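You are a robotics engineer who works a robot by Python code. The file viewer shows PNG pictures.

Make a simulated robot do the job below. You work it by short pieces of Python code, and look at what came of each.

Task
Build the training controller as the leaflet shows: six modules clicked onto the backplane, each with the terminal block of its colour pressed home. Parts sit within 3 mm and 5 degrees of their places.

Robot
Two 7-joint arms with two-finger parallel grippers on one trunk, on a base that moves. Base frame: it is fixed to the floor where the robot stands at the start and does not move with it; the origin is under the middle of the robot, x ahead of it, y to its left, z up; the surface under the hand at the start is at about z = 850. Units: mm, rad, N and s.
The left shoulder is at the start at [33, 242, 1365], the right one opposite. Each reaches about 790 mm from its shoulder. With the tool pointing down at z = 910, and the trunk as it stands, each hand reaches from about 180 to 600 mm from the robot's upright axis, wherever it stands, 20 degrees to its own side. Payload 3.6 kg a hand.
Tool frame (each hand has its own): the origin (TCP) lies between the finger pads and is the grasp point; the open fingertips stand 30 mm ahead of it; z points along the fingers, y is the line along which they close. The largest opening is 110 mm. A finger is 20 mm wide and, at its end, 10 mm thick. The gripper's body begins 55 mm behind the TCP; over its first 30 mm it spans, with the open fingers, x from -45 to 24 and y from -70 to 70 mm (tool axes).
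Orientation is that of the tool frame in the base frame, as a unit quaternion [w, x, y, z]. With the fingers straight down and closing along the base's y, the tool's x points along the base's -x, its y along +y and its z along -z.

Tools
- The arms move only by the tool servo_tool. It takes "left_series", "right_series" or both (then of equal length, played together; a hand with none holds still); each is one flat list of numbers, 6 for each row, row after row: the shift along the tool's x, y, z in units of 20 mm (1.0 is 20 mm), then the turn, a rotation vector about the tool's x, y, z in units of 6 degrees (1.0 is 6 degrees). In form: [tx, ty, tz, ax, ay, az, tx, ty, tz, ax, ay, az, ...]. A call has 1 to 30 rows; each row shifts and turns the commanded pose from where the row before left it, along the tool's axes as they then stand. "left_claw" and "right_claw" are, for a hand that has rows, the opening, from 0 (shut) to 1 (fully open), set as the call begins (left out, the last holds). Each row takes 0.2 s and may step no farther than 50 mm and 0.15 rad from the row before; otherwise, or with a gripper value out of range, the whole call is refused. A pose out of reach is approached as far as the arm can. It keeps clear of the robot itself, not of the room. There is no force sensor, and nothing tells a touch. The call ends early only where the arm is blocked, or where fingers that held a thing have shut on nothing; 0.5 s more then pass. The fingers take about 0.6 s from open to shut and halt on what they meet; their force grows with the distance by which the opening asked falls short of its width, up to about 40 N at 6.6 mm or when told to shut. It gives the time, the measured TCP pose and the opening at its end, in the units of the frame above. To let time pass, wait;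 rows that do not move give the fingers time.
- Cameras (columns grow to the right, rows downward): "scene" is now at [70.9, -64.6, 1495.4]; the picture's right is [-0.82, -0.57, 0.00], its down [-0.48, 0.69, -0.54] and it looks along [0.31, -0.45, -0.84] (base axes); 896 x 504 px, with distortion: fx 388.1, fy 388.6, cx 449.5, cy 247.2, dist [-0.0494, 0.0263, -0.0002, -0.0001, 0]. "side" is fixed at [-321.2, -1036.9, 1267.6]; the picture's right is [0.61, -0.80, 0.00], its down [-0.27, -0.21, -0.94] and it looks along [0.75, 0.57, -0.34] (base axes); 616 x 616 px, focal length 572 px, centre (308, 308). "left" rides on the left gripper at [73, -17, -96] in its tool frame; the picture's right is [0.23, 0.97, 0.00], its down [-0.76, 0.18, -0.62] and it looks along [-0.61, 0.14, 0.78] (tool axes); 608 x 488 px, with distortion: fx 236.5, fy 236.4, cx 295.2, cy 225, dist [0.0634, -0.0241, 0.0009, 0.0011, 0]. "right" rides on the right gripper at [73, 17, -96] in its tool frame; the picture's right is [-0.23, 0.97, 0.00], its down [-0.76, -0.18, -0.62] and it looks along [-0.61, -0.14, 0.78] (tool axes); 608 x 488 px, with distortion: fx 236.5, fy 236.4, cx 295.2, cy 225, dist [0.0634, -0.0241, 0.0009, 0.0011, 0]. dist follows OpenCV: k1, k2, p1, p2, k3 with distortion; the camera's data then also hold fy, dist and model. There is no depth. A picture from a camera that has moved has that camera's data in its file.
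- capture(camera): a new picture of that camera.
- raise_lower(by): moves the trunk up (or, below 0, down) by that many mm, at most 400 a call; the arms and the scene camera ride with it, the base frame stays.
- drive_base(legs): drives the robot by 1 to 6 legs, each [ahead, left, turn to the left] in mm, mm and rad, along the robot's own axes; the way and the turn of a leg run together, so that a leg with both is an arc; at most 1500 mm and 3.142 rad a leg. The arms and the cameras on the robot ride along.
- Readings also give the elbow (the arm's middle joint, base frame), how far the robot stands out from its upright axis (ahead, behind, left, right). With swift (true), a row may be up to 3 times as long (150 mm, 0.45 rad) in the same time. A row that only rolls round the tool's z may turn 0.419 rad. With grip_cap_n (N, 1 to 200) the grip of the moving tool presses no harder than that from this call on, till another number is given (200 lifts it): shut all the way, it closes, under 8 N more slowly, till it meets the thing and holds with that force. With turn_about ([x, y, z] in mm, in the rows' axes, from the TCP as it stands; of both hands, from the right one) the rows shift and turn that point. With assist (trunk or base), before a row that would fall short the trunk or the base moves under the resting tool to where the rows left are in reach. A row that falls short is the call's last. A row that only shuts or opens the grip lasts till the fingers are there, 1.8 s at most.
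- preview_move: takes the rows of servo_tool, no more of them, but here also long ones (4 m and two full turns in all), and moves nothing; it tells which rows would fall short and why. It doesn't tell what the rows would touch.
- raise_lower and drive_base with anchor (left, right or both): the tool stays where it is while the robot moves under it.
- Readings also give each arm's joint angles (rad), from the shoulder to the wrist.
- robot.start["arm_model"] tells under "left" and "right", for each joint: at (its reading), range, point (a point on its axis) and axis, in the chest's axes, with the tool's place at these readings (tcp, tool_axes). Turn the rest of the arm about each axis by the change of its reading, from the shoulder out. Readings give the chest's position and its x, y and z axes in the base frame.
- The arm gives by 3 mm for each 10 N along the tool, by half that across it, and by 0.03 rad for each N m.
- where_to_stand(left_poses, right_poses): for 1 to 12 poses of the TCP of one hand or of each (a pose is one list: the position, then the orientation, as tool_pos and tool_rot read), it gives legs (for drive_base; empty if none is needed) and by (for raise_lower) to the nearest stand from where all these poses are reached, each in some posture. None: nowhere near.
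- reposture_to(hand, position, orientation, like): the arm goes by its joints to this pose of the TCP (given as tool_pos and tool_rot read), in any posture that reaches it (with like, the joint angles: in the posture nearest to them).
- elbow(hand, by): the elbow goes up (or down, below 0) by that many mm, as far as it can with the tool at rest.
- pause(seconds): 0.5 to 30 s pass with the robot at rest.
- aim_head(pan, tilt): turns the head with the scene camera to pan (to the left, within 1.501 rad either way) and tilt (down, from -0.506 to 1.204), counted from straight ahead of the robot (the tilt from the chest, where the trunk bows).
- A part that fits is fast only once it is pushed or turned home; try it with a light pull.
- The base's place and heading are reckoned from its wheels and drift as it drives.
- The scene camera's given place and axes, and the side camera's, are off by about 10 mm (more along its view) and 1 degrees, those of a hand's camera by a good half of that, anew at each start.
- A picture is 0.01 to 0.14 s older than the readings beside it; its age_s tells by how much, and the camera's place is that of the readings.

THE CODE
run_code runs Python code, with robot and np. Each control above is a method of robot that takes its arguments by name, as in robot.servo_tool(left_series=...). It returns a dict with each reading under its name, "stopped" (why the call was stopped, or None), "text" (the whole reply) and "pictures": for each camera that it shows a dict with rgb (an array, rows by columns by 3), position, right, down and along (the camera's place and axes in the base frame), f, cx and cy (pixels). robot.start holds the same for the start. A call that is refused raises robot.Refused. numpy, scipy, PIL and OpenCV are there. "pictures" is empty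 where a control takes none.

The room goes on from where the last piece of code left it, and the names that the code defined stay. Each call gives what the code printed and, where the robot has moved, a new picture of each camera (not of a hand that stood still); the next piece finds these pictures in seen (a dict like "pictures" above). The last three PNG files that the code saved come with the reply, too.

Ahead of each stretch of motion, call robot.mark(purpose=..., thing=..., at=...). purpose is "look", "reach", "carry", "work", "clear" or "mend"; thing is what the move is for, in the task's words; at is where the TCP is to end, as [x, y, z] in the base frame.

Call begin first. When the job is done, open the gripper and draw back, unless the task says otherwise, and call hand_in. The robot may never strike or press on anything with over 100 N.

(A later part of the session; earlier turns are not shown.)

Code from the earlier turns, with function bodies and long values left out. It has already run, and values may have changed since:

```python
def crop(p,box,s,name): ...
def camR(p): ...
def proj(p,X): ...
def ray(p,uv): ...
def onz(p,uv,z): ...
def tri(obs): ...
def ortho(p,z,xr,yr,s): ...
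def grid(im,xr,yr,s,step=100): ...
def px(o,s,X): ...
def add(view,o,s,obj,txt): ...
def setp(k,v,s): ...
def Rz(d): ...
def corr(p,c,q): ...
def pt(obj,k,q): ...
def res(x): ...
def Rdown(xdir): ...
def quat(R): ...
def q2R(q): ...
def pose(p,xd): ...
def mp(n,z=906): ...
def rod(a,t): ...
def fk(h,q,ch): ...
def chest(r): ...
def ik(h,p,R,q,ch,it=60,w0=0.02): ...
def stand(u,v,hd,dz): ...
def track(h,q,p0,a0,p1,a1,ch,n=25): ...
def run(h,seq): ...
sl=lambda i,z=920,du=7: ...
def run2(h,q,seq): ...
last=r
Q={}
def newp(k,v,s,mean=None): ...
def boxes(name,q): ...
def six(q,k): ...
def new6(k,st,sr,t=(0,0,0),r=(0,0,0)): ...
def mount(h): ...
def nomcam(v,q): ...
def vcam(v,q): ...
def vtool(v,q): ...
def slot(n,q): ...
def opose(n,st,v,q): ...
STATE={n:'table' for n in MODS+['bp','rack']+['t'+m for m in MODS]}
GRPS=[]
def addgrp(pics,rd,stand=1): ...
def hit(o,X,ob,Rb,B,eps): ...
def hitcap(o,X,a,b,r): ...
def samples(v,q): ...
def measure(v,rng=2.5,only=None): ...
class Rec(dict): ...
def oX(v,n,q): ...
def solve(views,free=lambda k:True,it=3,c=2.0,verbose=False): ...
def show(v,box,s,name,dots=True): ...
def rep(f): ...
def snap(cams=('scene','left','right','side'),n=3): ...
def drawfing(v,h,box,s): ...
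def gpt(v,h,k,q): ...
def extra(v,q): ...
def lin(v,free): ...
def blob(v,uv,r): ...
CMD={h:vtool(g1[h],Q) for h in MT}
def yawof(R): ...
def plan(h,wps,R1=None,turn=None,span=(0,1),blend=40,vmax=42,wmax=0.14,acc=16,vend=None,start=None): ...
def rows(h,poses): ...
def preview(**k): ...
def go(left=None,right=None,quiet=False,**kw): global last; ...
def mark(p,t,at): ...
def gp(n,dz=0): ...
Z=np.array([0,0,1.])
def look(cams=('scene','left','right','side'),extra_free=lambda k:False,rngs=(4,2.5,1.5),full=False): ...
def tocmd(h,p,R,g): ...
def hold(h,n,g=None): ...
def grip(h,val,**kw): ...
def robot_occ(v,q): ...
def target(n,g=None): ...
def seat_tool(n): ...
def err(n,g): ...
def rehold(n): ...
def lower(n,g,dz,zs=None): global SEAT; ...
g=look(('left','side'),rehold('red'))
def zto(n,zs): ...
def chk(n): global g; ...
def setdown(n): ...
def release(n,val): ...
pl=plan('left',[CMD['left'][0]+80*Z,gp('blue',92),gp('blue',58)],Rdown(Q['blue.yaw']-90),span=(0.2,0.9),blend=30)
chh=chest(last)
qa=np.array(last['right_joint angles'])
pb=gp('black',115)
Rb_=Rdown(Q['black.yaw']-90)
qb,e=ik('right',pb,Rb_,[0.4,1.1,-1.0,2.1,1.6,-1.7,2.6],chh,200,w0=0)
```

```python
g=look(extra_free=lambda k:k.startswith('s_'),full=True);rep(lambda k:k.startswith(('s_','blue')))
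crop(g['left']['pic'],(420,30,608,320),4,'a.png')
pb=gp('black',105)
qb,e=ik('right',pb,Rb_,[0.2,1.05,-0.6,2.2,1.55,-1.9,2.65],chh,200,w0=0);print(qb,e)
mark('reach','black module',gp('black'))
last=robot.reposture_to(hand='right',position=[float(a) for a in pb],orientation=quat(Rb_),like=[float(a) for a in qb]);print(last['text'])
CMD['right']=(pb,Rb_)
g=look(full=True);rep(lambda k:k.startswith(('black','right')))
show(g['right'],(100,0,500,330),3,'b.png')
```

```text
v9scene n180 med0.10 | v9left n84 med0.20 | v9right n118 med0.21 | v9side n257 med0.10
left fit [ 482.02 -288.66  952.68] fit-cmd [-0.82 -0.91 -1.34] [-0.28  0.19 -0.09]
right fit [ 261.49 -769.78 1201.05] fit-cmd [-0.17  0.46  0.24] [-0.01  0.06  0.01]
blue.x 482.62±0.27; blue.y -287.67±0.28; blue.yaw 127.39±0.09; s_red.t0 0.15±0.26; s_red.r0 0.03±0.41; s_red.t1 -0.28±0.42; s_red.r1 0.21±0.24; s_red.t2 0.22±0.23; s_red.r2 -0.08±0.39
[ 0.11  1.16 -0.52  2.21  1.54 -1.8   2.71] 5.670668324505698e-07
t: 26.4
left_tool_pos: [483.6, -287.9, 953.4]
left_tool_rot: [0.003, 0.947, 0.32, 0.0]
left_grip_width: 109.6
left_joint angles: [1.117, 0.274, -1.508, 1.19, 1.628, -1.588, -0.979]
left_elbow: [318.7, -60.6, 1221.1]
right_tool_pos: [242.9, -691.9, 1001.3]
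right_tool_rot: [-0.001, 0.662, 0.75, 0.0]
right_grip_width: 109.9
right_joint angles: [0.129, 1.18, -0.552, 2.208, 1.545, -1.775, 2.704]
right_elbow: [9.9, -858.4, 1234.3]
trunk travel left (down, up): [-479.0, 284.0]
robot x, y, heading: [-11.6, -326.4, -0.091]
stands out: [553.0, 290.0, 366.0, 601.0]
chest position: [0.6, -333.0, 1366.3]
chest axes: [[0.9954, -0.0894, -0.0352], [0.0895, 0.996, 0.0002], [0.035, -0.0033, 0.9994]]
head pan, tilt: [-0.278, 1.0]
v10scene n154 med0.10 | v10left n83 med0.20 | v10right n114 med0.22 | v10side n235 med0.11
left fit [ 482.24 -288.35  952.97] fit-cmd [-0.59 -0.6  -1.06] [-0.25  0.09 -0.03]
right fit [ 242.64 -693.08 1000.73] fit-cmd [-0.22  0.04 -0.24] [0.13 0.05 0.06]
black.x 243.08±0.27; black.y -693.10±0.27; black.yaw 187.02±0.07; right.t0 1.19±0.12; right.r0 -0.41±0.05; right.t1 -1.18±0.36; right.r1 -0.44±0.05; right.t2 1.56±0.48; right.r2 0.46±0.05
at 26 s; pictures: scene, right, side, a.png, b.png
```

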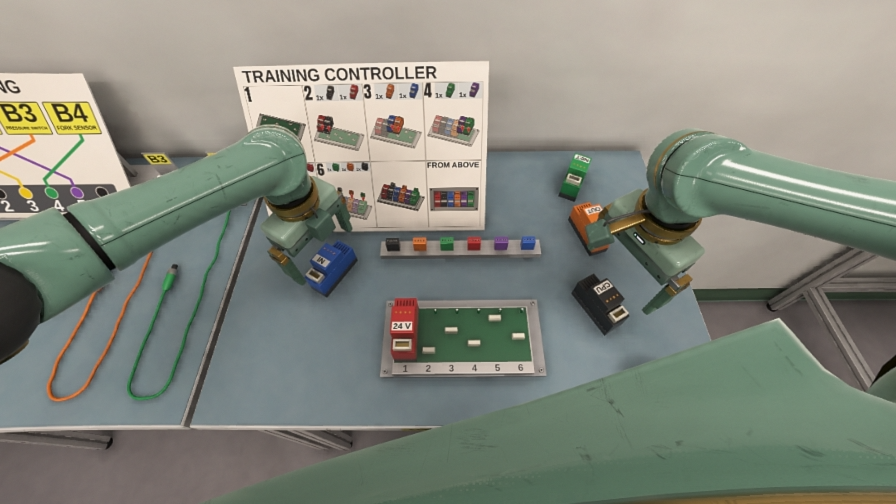

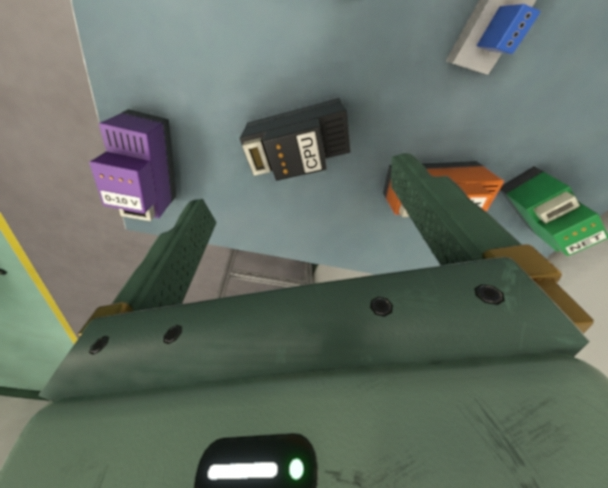

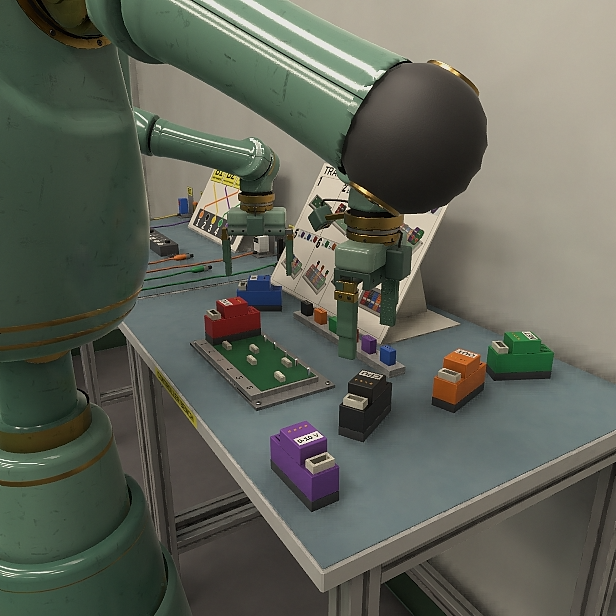

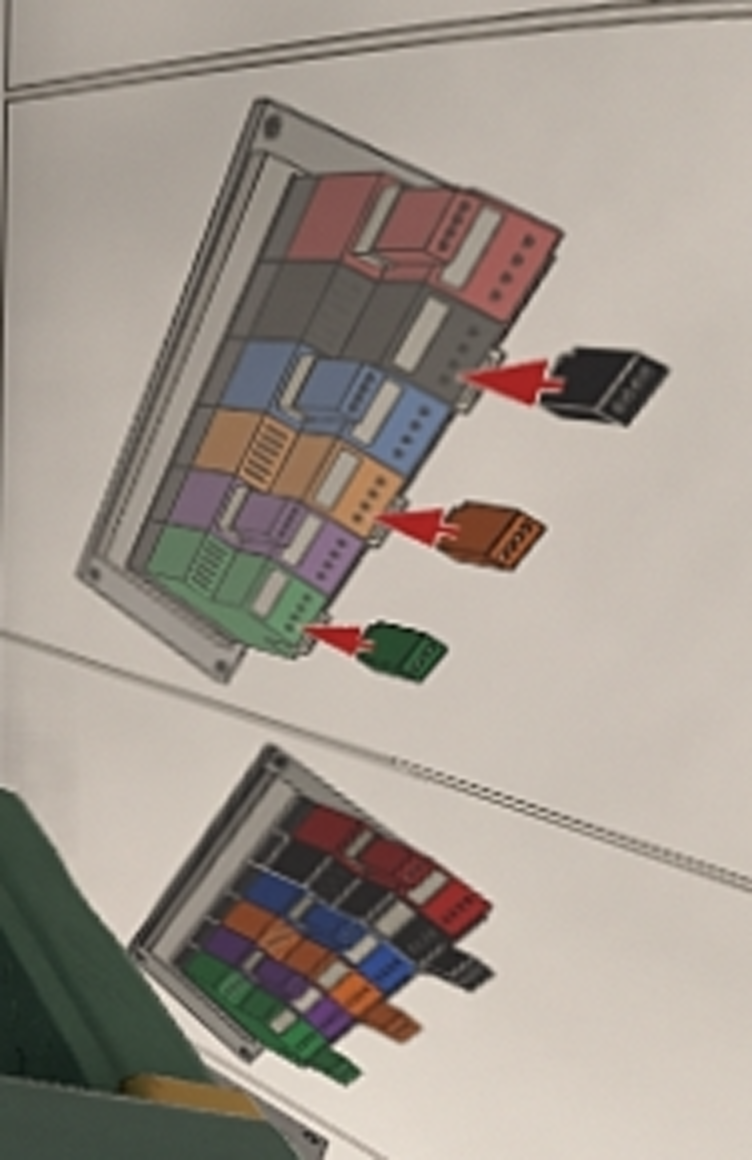

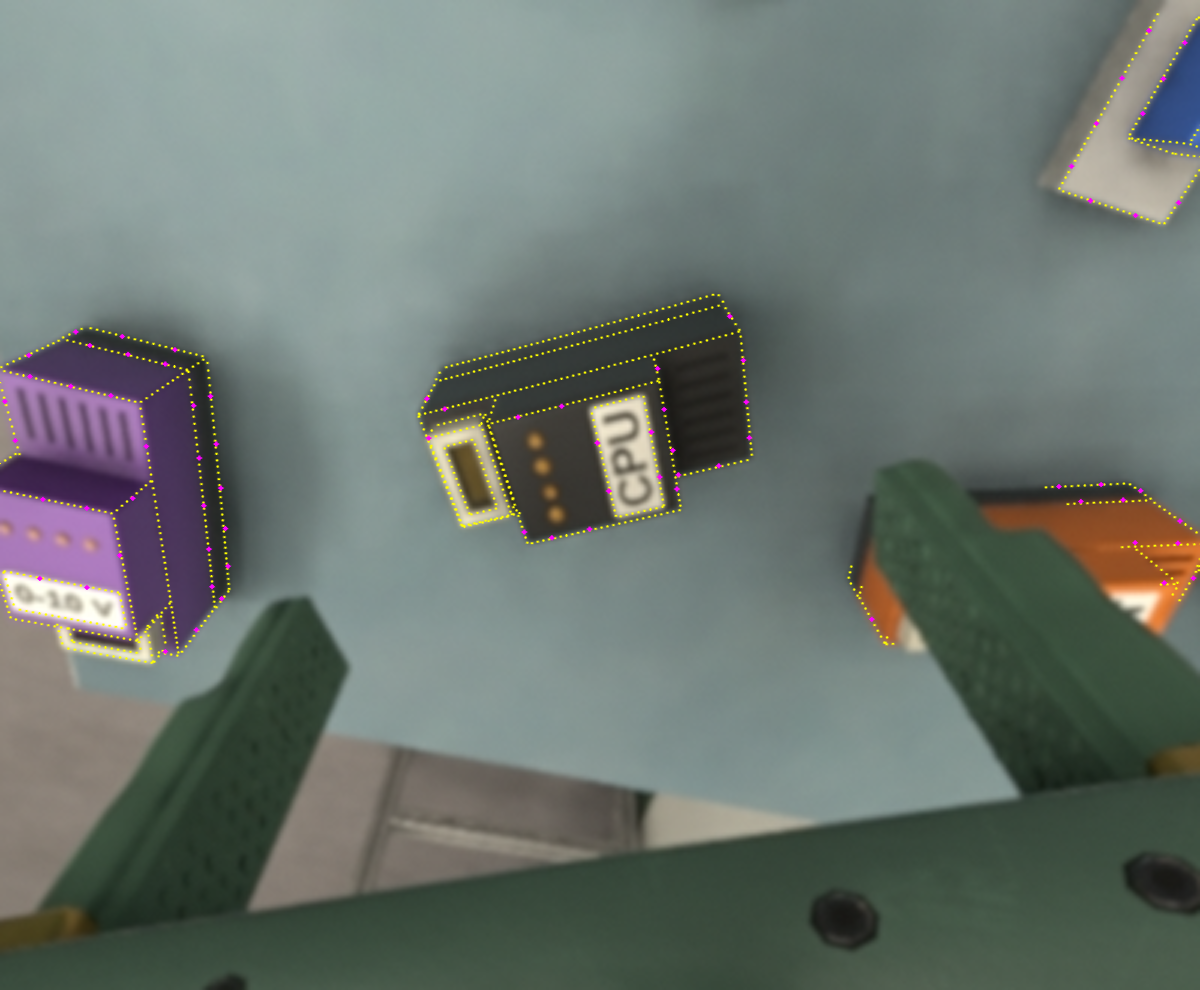

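```python
def pick(h,n,g,xd,direct=False):
    if not direct:
        p,R=tocmd(h,gp(n),Rdown(xd),g);go(**{h:plan(h,[p],R,vmax=28,acc=12)})
    grip(h,0);hold(h,n);assert 88<last[h+'_grip_width']<91
    g=look((h,),lambda k:k.startswith('h_'+n));rep(lambda k:k.startswith('h_'+n));return g
Vv=Rz(Q['bp.yaw'])[:,1];Uu=Rz(Q['bp.yaw'])[:,0]
g=pick('right','black',g,Q['black.yaw']-90)
p,R=seat_tool('black');print(yawof(R))
pl=plan('right',[CMD['right'][0]+62*Z,p+42*Z-45*Vv,p+17*Z-4*Vv],R,turn=1,span=(0.07,0.75),blend=40);preview(right=pl)
mark('carry','black module',p)
go(right=pl)
g=look(extra_free=rehold('black'),full=True);err('black',g)
show(g['right'],(100,0,500,330),3.5,'a.png');show(g['side'],(170,240,350,420),5,'b.png')
```

```text
right 7 rows t 28.4 pos [244.9, -692.4, 896.2] meas-cmd [1.6  0.75 0.04] [0.21 0.14 0.17] grip 109.9 q [ 0.05  0.98 -0.63  1.93  1.25 -1.58  2.49] chest 1366.3
right 1 rows t 29.4 pos [245.4, -692.5, 896.6] meas-cmd [2.1  0.65 0.44] [0.21 0.14 0.17] grip 89.5 q [ 0.06  0.98 -0.63  1.93  1.25 -1.58  2.49] chest 1366.3
v11right n146 med0.28
right fit [ 243.94 -692.63  895.57] fit-cmd [ 0.65  0.52 -0.59] [0.31 0.11 0.2 ]
h_black.t0 -0.63±0.11; h_black.r0 0.09±0.12; h_black.t1 -0.11±0.14; h_black.r1 0.14±0.10; h_black.t2 46.06±0.13; h_black.r2 0.29±0.12
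-111.2149956103156
every row is in reach
right 25 rows t 34.9 pos [301.5, -411.1, 929.3] meas-cmd [-0.47  1.49  0.62] [-0.16 -0.03 -0.13] grip 89.5 q [ 0.56  0.31 -1.16  1.78  1.32 -2.1   0.61] chest 1366.0
v12scene n82 med0.11 | v12left n84 med0.17 | v12right n173 med0.29 | v12side n214 med0.11
left fit [ 482.39 -288.29  952.9 ] fit-cmd [-0.45 -0.54 -1.12] [-0.25  0.11 -0.06]
right fit [ 301.73 -410.92  929.27] fit-cmd [-0.24  1.67  0.59] [-0.15 -0.01 -0.13]
black offset from seat (u,v,z) [-0.88 -2.99 17.69] deg [-0.32 -0.11 -0.13] in hand [-0.37 -0.13 46.02  0.14  0.33  0.28]
at 35 s; pictures: scene, right, side, a.png, b.png
```

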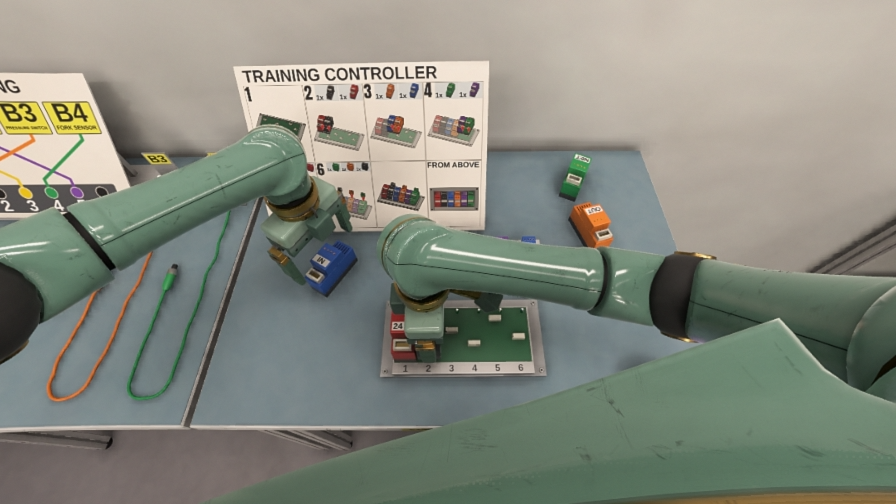

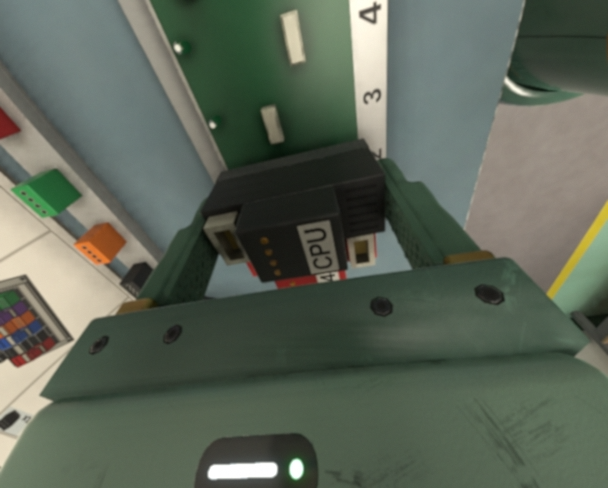

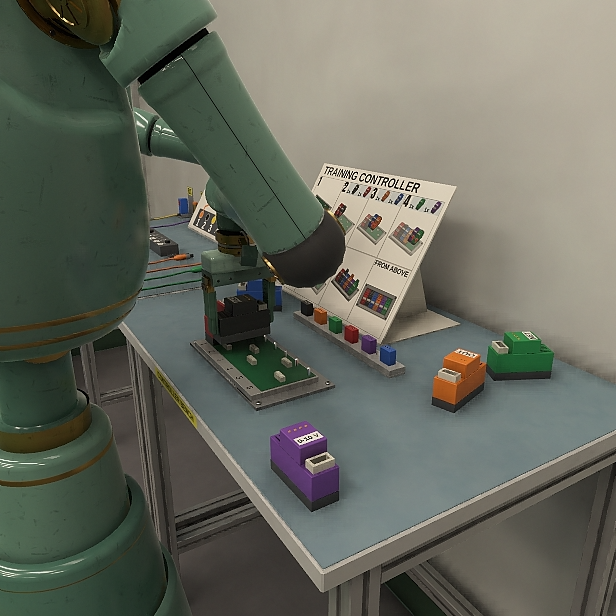

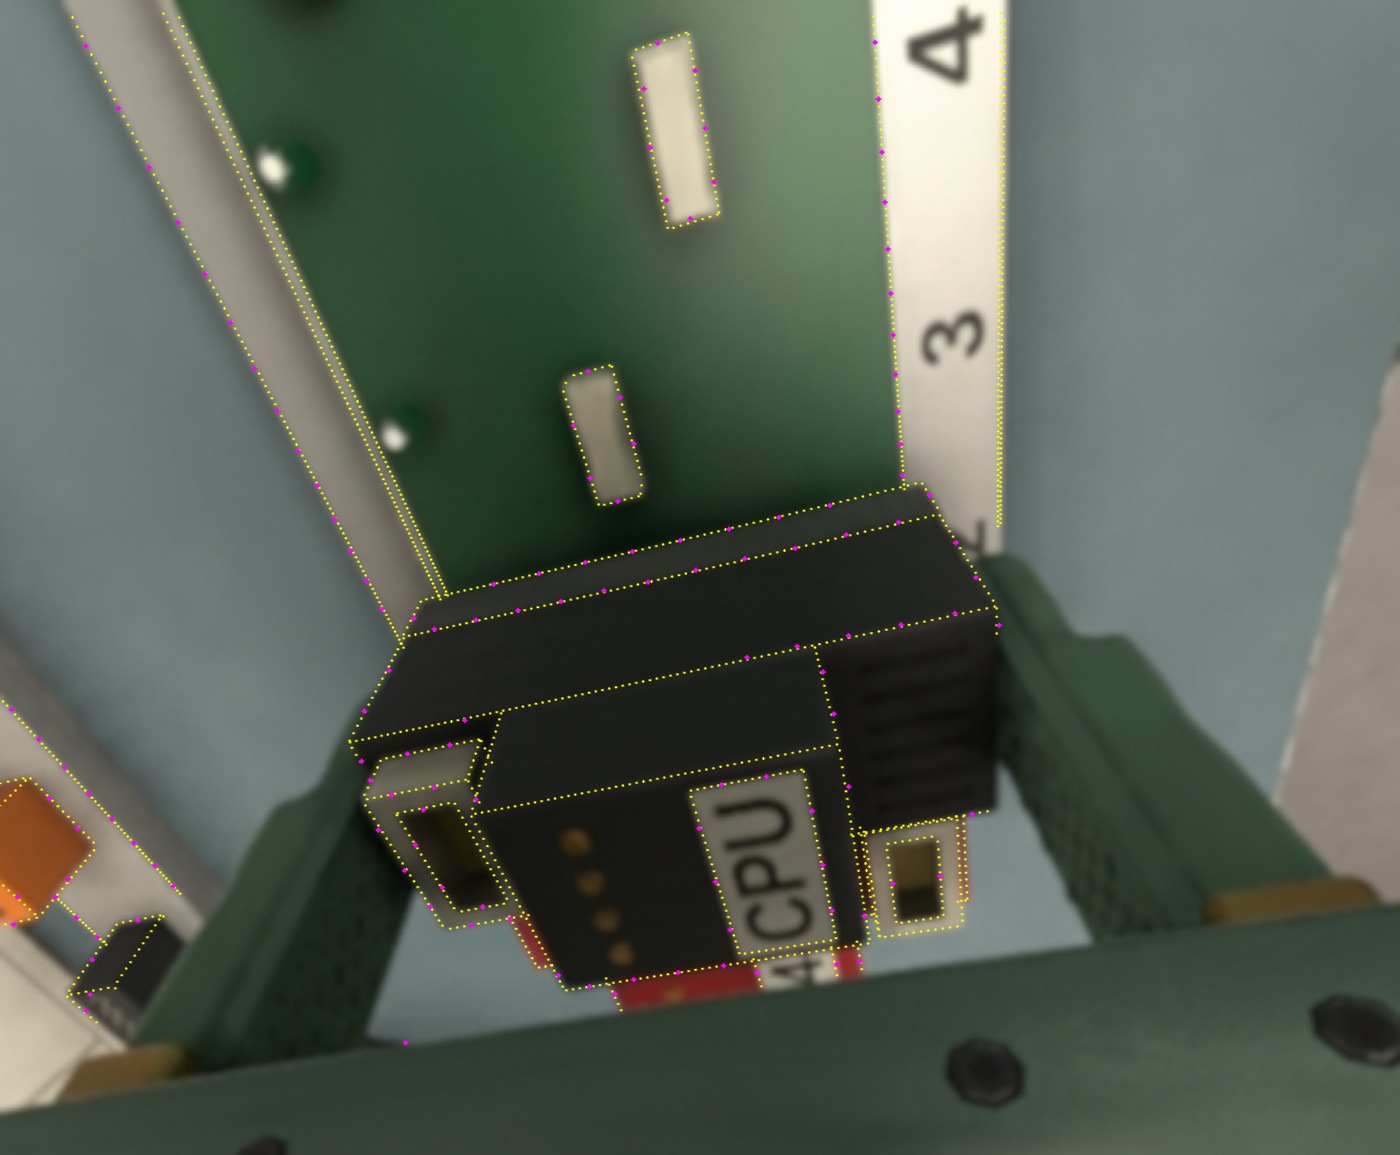

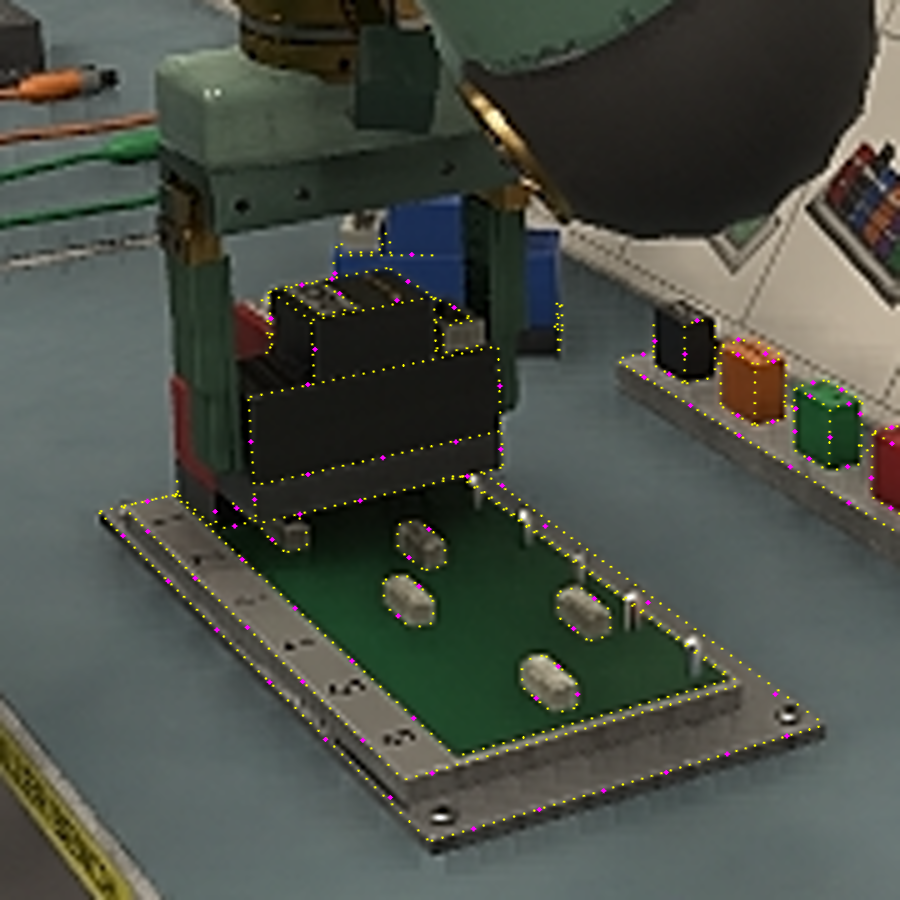

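```python
mark('work','black module',seat_tool('black')[0])
lower('black',g,0,zs=[15.5,13]);e=chk('black')
assert np.hypot(*e[:2])<1.5
lower('black',g,-2);e=chk('black')
show(g['right'],(100,0,500,330),3,'a.png')
```

```text
right 2 rows t 35.7 pos [303.5, -410.4, 923.6] meas-cmd [-0.38  0.   -0.39] [-0.03 -0.11 -0.1 ] grip 89.5 q [ 0.55  0.31 -1.16  1.76  1.29 -2.07  0.58] chest 1366.0
v13right n169 med0.28 | v13side n211 med0.11
right fit [ 304.17 -408.84  923.79] fit-cmd [ 0.29  1.56 -0.21] [-0.02 -0.15 -0.33]
black offset from seat (u,v,z) [ 0.66  0.3  12.09] deg [ 0.13 -0.14 -0.23] in hand [-0.43 -0.18 46.14  0.19  0.37  0.31]
right 5 rows t 37.1 pos [304.5, -409.3, 912.5] meas-cmd [1.2  1.08 2.59] [-0.37 -0.29  0.08] grip 89.5 q [ 0.54  0.3  -1.16  1.72  1.26 -2.03  0.54] chest 1365.8
v14right n163 med0.27 | v14side n207 med0.10
right fit [ 303.8  -408.79  911.79] fit-cmd [0.5  1.59 1.89] [-0.33 -0.28 -0.11]
black offset from seat (u,v,z) [ 0.35 -0.02  0.35] deg [-0.08 -0.3   0.27] in hand [-0.5  -0.16 45.88  0.26  0.21  0.27]
at 37 s; pictures: scene, right, side, a.png
```

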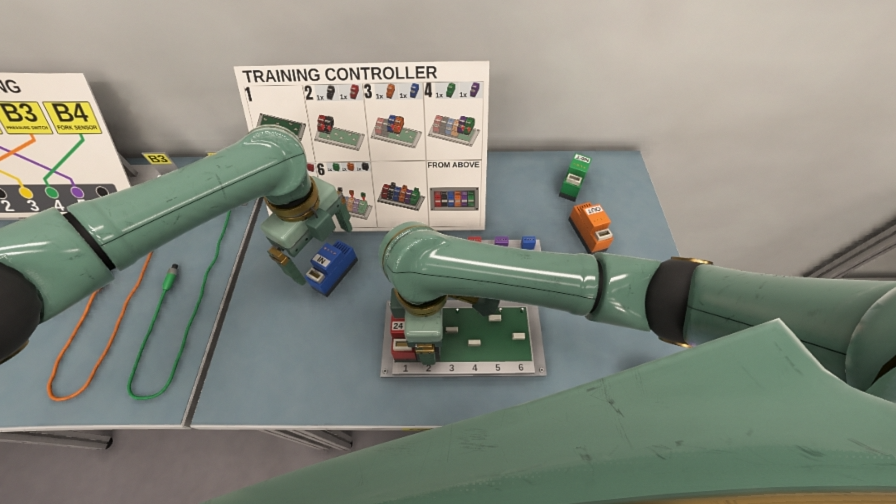

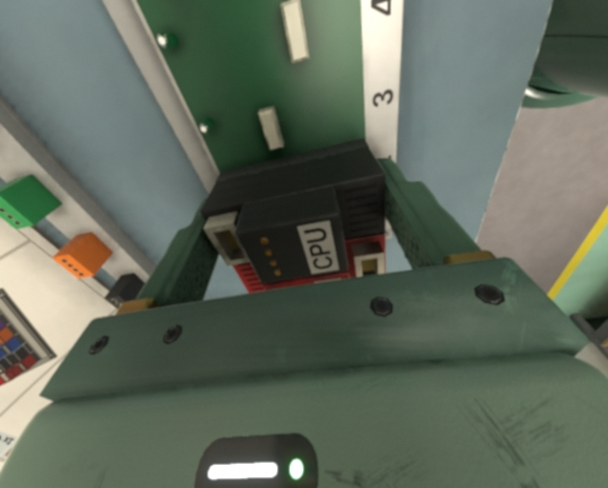

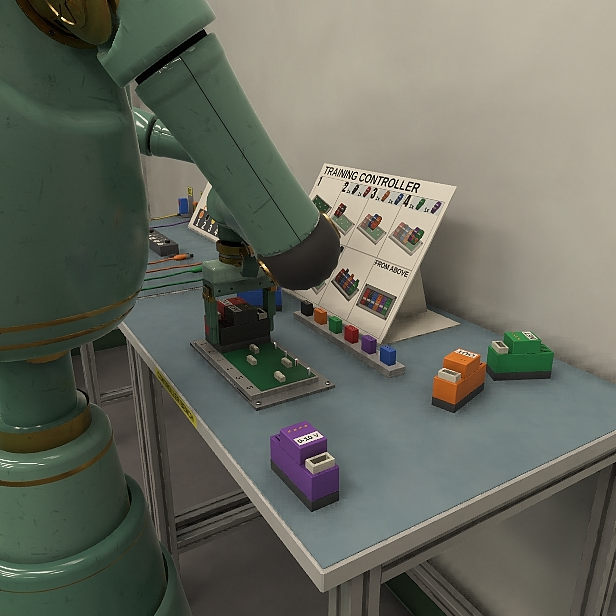

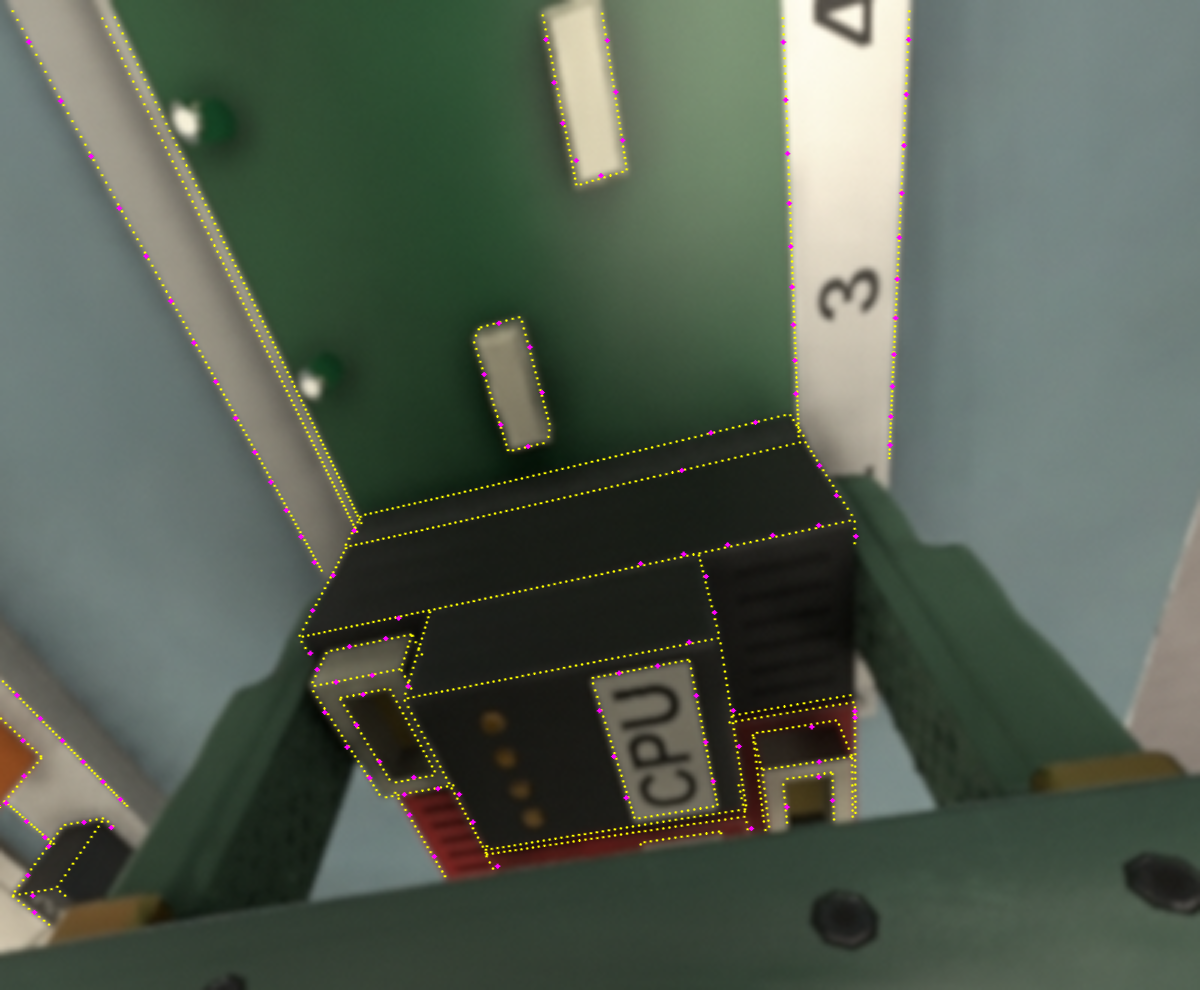

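```python
zto('black',[-5,-8,-9,-9,-4,0,3.2]);e=chk('black')
```

```text
right 7 rows t 38.8 pos [304.5, -409.3, 912.5] meas-cmd [ 1.2   1.08 -2.61] [-0.37 -0.29  0.08] grip 89.5 q [ 0.54  0.3  -1.17  1.73  1.26 -2.03  0.54] chest 1365.8
v15right n162 med0.26 | v15side n209 med0.11
right fit [ 303.77 -408.75  911.76] fit-cmd [ 0.47  1.63 -3.35] [-0.31 -0.32 -0.09]
black offset from seat (u,v,z) [ 0.35 -0.05  0.31] deg [-0.17 -0.34  0.28] in hand [-0.43 -0.17 45.89  0.27  0.33  0.27]
at 39 s; pictures: scene, side
```

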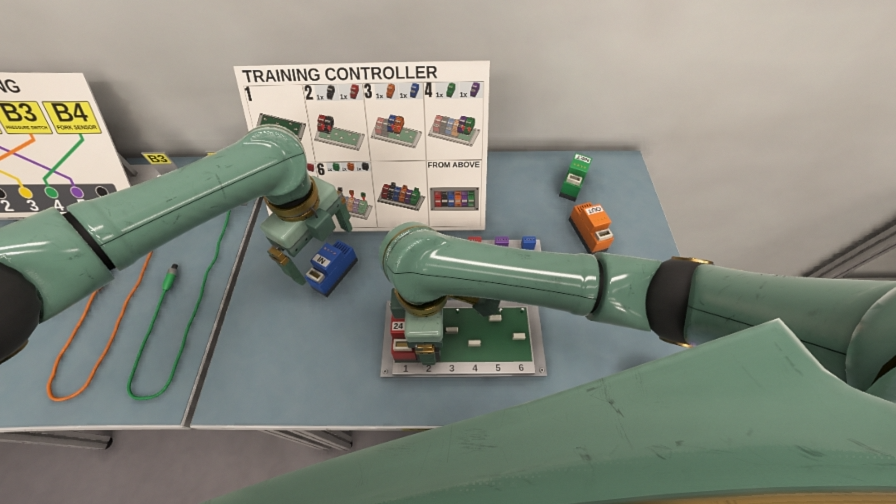

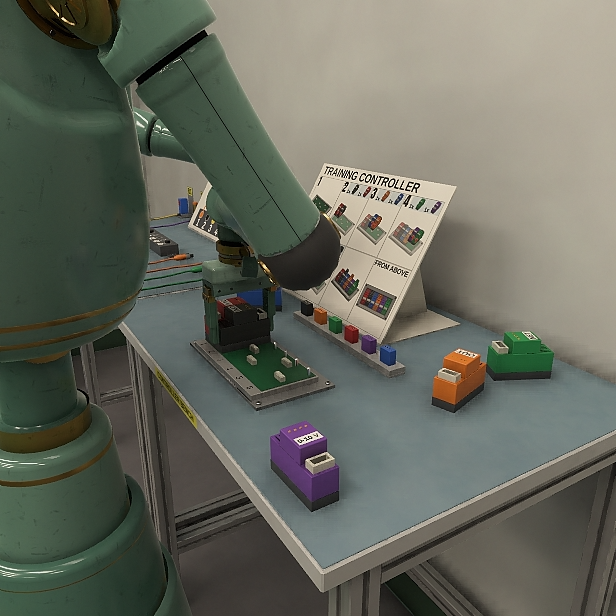

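```python
gL=GRPS[12]
mark('clear','black module',SEAT[0]+60*Z)
release('black',1.0)
plr=plan('right',[CMD['right'][0]+82*Z,gp('orange',95),gp('orange',58)],Rdown(Q['orange.yaw']-90),turn=-1,span=(0.15,0.95),blend=30)
p,R=tocmd('left',gp('blue'),Rdown(Q['blue.yaw']-90),gL);p=(p+gp('blue'))/2-0.7*Z
pll=plan('left',[p],R,vmax=20,acc=10)
t=robot.preview_move(right_series=rows('right',plr))['text'];print(len(plr),t)
assert 'every row' in t
mark('reach','orange module and blue module',gp('orange'))
go(left=[CMD['left']]*(len(plr)-len(pll))+pll,right=plr)
g=look(extra_free=lambda k:k.startswith('s_'),full=True);rep(lambda k:k.startswith(('s_','orange')))
o,R=vtool(g['left'],Q);print((gp('blue')-o)@R)
```

```text
black offset from seat (u,v,z) [ 0.35 -0.05  0.31] deg [-0.17 -0.34  0.28] in hand [-0.43 -0.17 45.89  0.27  0.33  0.27]
right 2 rows t 39.3 pos [304.6, -409.1, 912.7] meas-cmd [1.3  1.28 0.29] [-0.28  0.19 -0.08] grip 109.6 q [ 0.54  0.3  -1.16  1.72  1.26 -2.03  0.54] chest 1365.2
26 every row is in reach
left 26 rows t 45.7 pos [480.8, -286.8, 895.3] meas-cmd [-2.28  0.59 -0.43] [ 0.01  0.07 -0.13] grip 109.6 q [ 1.03  0.19 -1.51  0.99  1.52 -1.46 -1.12] chest 1365.3
right 26 rows t 45.7 pos [382.3, -762.1, 953.7] meas-cmd [-0.61  1.53 -0.17] [0.17 0.16 0.12] grip 109.6 q [ 0.53  0.86 -0.66  1.49  1.53 -1.79  2.46] chest 1365.3
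v16scene n137 med0.09 | v16left n111 med0.16 | v16right n102 med0.27 | v16side n223 med0.10
left fit [ 482.5  -287.08  895.69] fit-cmd [-0.59  0.31 -0.04] [-0.07  0.13 -0.21]
right fit [ 382.41 -763.02  953.27] fit-cmd [-0.5   0.61 -0.6 ] [0.24 0.17 0.15]
orange.x 383.02±0.24; orange.y -763.50±0.23; orange.yaw 175.54±0.06; s_red.t0 0.04±0.11; s_red.r0 -0.35±0.24; s_red.t1 -0.53±0.26; s_red.r1 0.14±0.11; s_red.t2 0.18±0.11; s_red.r2 -0.30±0.20; s_black.t0 0.34±0.44; s_black.r0 0.27±0.59; s_black.t1 -0.35±0.72; s_black.r1 -0.07±0.32; s_black.t2 0.26±0.40; s_black.r2 0.21±0.52
[-0.1   0.55 -0.16]
at 46 s; pictures: scene, right, left, side
```

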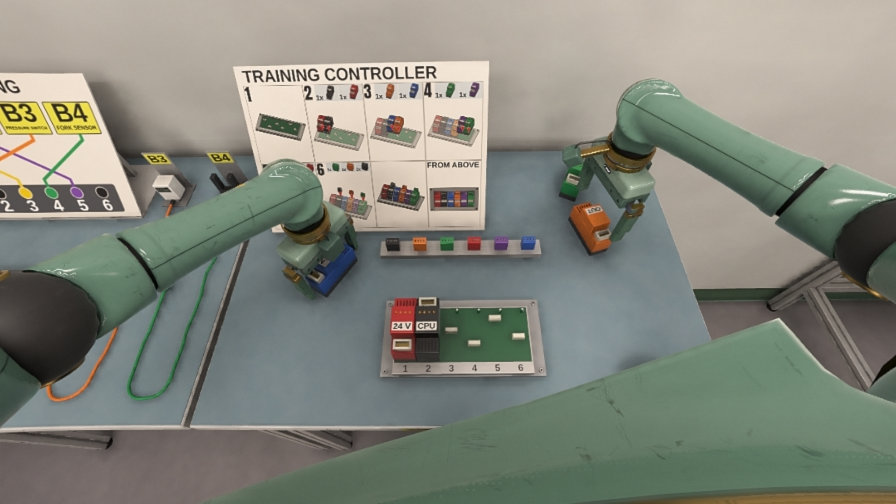

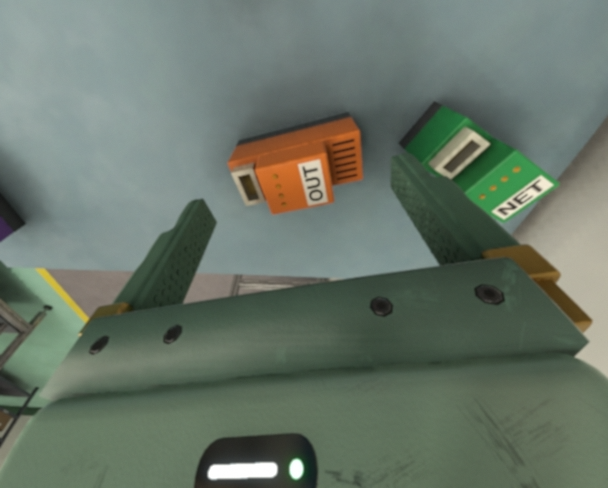

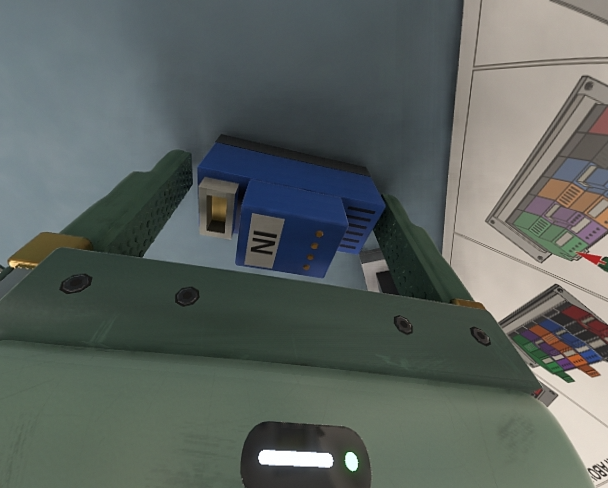

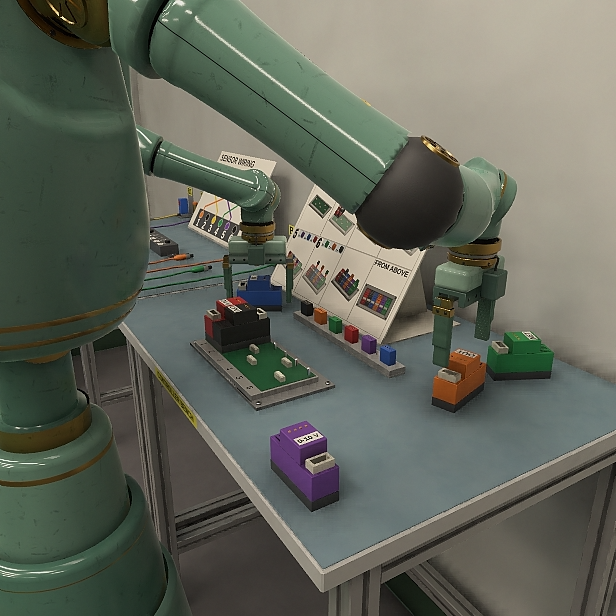

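```python
gR=g
mark('reach','blue module',gp('blue'))
g=pick('left','blue',g,None,direct=True)
p,R=seat_tool('blue');print(yawof(R))
pl=plan('left',[CMD['left'][0]+100*Z,p+98*Z-12*Vv,p+17*Z-4*Vv],R,span=(0.15,0.65),blend=32,vmax=36)
t=robot.preview_move(left_series=rows('left',pl))['text'];print(len(pl),t);assert 'every row' in t
mark('carry','blue module',p)
go(left=pl)
g=look(extra_free=rehold('blue'),full=True);err('blue',g);rep(lambda k:k.startswith(('s_','pitch')))
show(g['left'],(100,0,500,330),3.5,'a.png');show(g['side'],(170,240,350,420),5,'b.png')
```

```text
left 1 rows t 47.3 pos [480.3, -287.3, 895.4] meas-cmd [-2.78  0.09 -0.33] [ 0.01  0.07 -0.13] grip 89.8 q [ 1.03  0.19 -1.51  0.99  1.52 -1.46 -1.11] chest 1365.3
v17left n105 med0.13
left fit [ 481.97 -287.16  895.81] fit-cmd [-1.11  0.23  0.08] [-0.01  0.05 -0.15]
h_blue.t0 -0.52±0.07; h_blue.r0 -0.15±0.08; h_blue.t1 -0.14±0.07; h_blue.r1 0.04±0.08; h_blue.t2 45.50±0.07; h_blue.r2 -0.09±0.07
68.42526708858236
15 every row is in reach
left 15 rows t 50.7 pos [288.8, -445.4, 928.9] meas-cmd [-0.74 -0.18  0.83] [ 0.01  0.01 -0.19] grip 89.8 q [ 1.04 -0.07 -1.77  1.41  1.51 -1.62  0.21] chest 1365.1
v18scene n74 med0.09 | v18left n288 med0.25 | v18right n102 med0.25 | v18side n214 med0.10
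left fit [ 288.93 -445.55  928.59] fit-cmd [-0.61 -0.34  0.52] [-0.07 -0.03 -0.13]
right fit [ 382.13 -763.12  953.26] fit-cmd [-0.77  0.51 -0.6 ] [0.24 0.19 0.15]
blue offset from seat (u,v,z) [-0.32 -4.47 17.6 ] deg [ 0.02 -0.14 -0.07] in hand [-0.4  -0.02 45.4  -0.24  0.11 -0.14]
pitch 36.44±0.05; s_red.t0 0.01±0.07; s_red.r0 0.17±0.15; s_red.t1 -0.46±0.18; s_red.r1 0.13±0.06; s_red.t2 0.41±0.09; s_red.r2 -0.12±0.08; s_black.t0 0.13±0.08; s_black.r0 0.15±0.17; s_black.t1 -0.35±0.17; s_black.r1 0.00±0.07; s_black.t2 0.43±0.10; s_black.r2 0.63±0.06
at 51 s; pictures: scene, left, side, a.png, b.png
```

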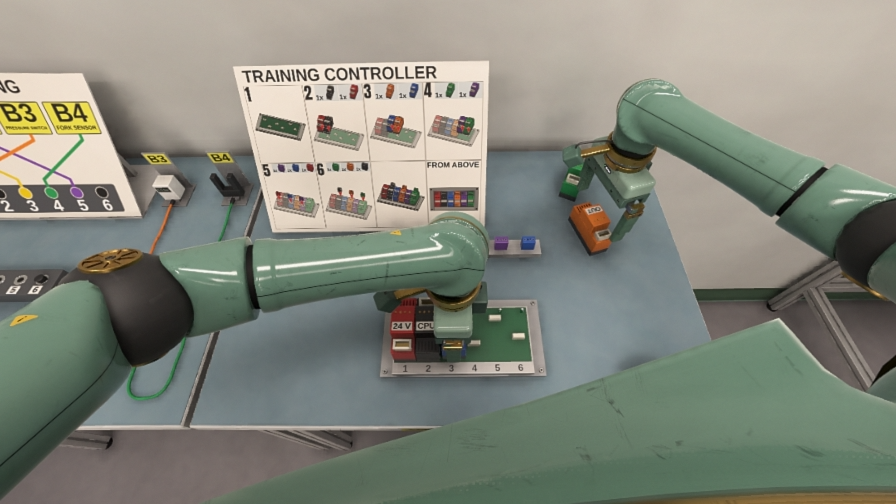

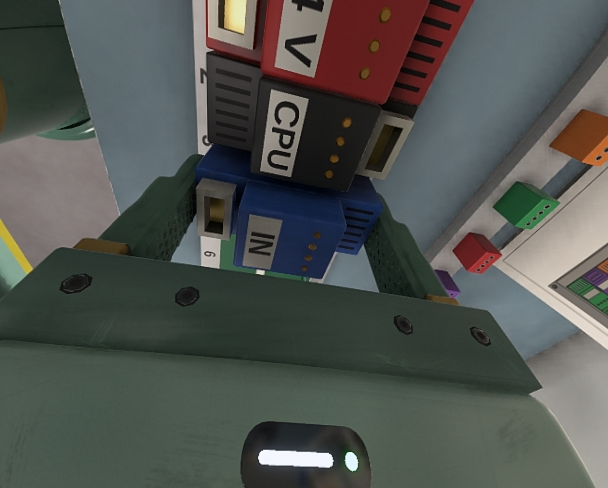

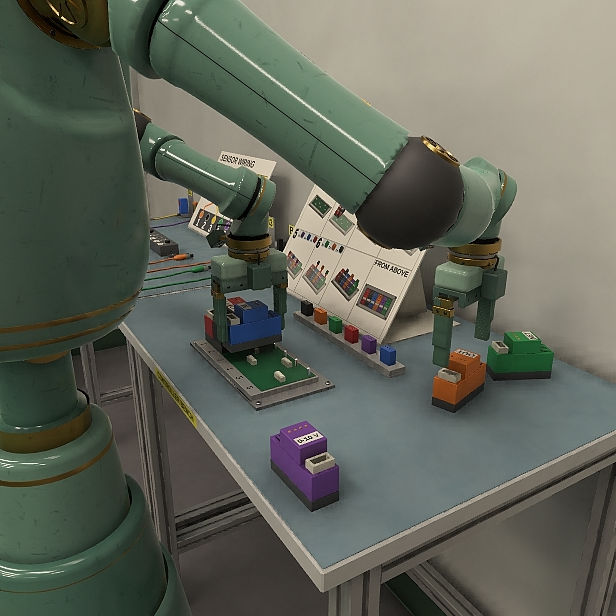

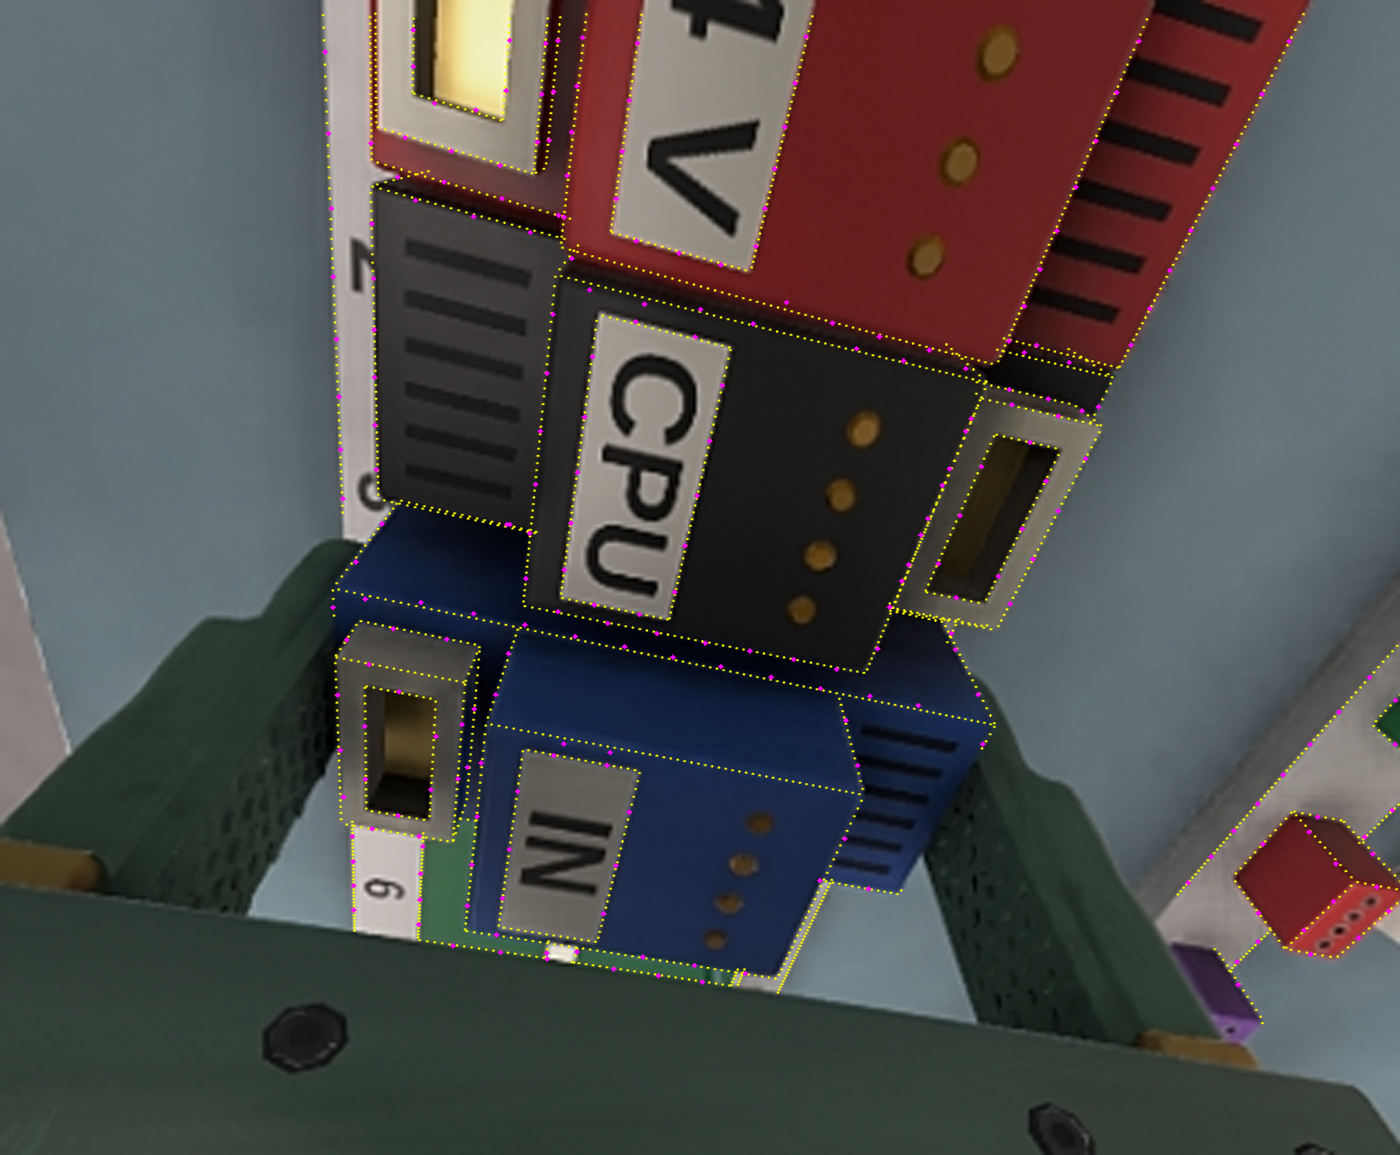

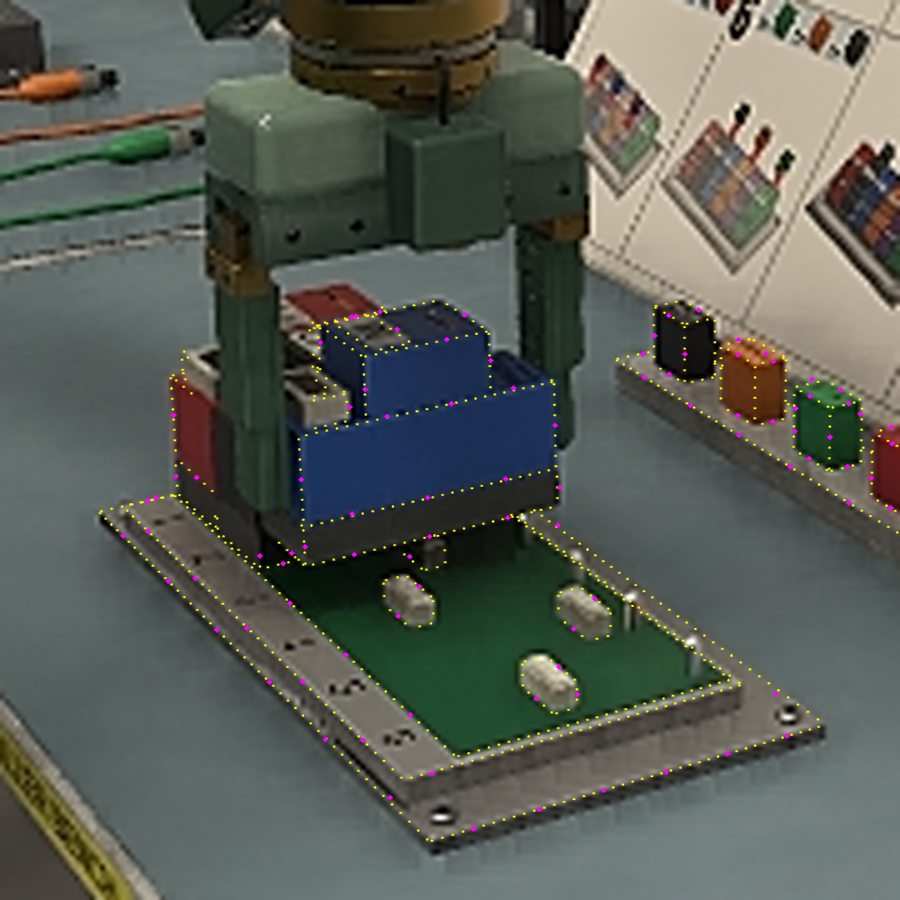

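```python
def fit_module(n):
    mark('work',n+' module',seat_tool(n)[0])
    lower(n,g,0,zs=[15.5,13]);e=chk(n)
    assert np.hypot(*e[:2])<1.6
    lower(n,g,-2);e=chk(n)
    assert e[2]<1.2
    zto(n,[-5,-8,-9,-9,-4,0,3.5]);return chk(n)
e=fit_module('blue')
```

```text
left 2 rows t 51.6 pos [290.3, -441.7, 923.5] meas-cmd [-1.29 -0.49  0.03] [-0.09 -0.04 -0.1 ] grip 89.8 q [ 1.04 -0.06 -1.77  1.41  1.51 -1.61  0.2 ] chest 1365.1
v19left n291 med0.18 | v19side n213 med0.11
left fit [ 290.49 -440.8   924.6 ] fit-cmd [-1.1   0.4   1.13] [-0.1  -0.1  -0.16]
blue offset from seat (u,v,z) [-0.71  0.4  13.45] deg [-0.   -0.05 -0.03] in hand [-0.51 -0.07 45.56 -0.21  0.11 -0.14]
left 5 rows t 53.0 pos [291.4, -441.7, 911.0] meas-cmd [-0.74  0.15  2.98] [ 0.05 -0.11 -0.12] grip 89.8 q [ 1.01 -0.07 -1.77  1.36  1.48 -1.58  0.17] chest 1365.1
v20left n291 med0.21 | v20side n209 med0.11
left fit [ 291.14 -441.59  911.54] fit-cmd [-1.    0.26  3.52] [ 0.1  -0.29 -0.18]
blue offset from seat (u,v,z) [ 0.14 -0.02  0.38] deg [ 0.17 -0.04 -0.06] in hand [-0.63 -0.13 45.57 -0.16  0.03 -0.1 ]
left 7 rows t 54.7 pos [291.4, -441.7, 911.0] meas-cmd [-0.74  0.15 -2.52] [ 0.05 -0.11 -0.12] grip 89.8 q [ 1.01 -0.07 -1.77  1.37  1.48 -1.58  0.18] chest 1365.0
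v21left n293 med0.22 | v21side n207 med0.10
left fit [ 291.13 -441.62  911.53] fit-cmd [-1.01  0.24 -1.99] [ 0.11 -0.29 -0.16]
blue offset from seat (u,v,z) [ 0.13 -0.05  0.36] deg [ 0.18 -0.03 -0.06] in hand [-0.65 -0.15 45.58 -0.15  0.03 -0.08]
at 55 s; pictures: scene, left, side
```

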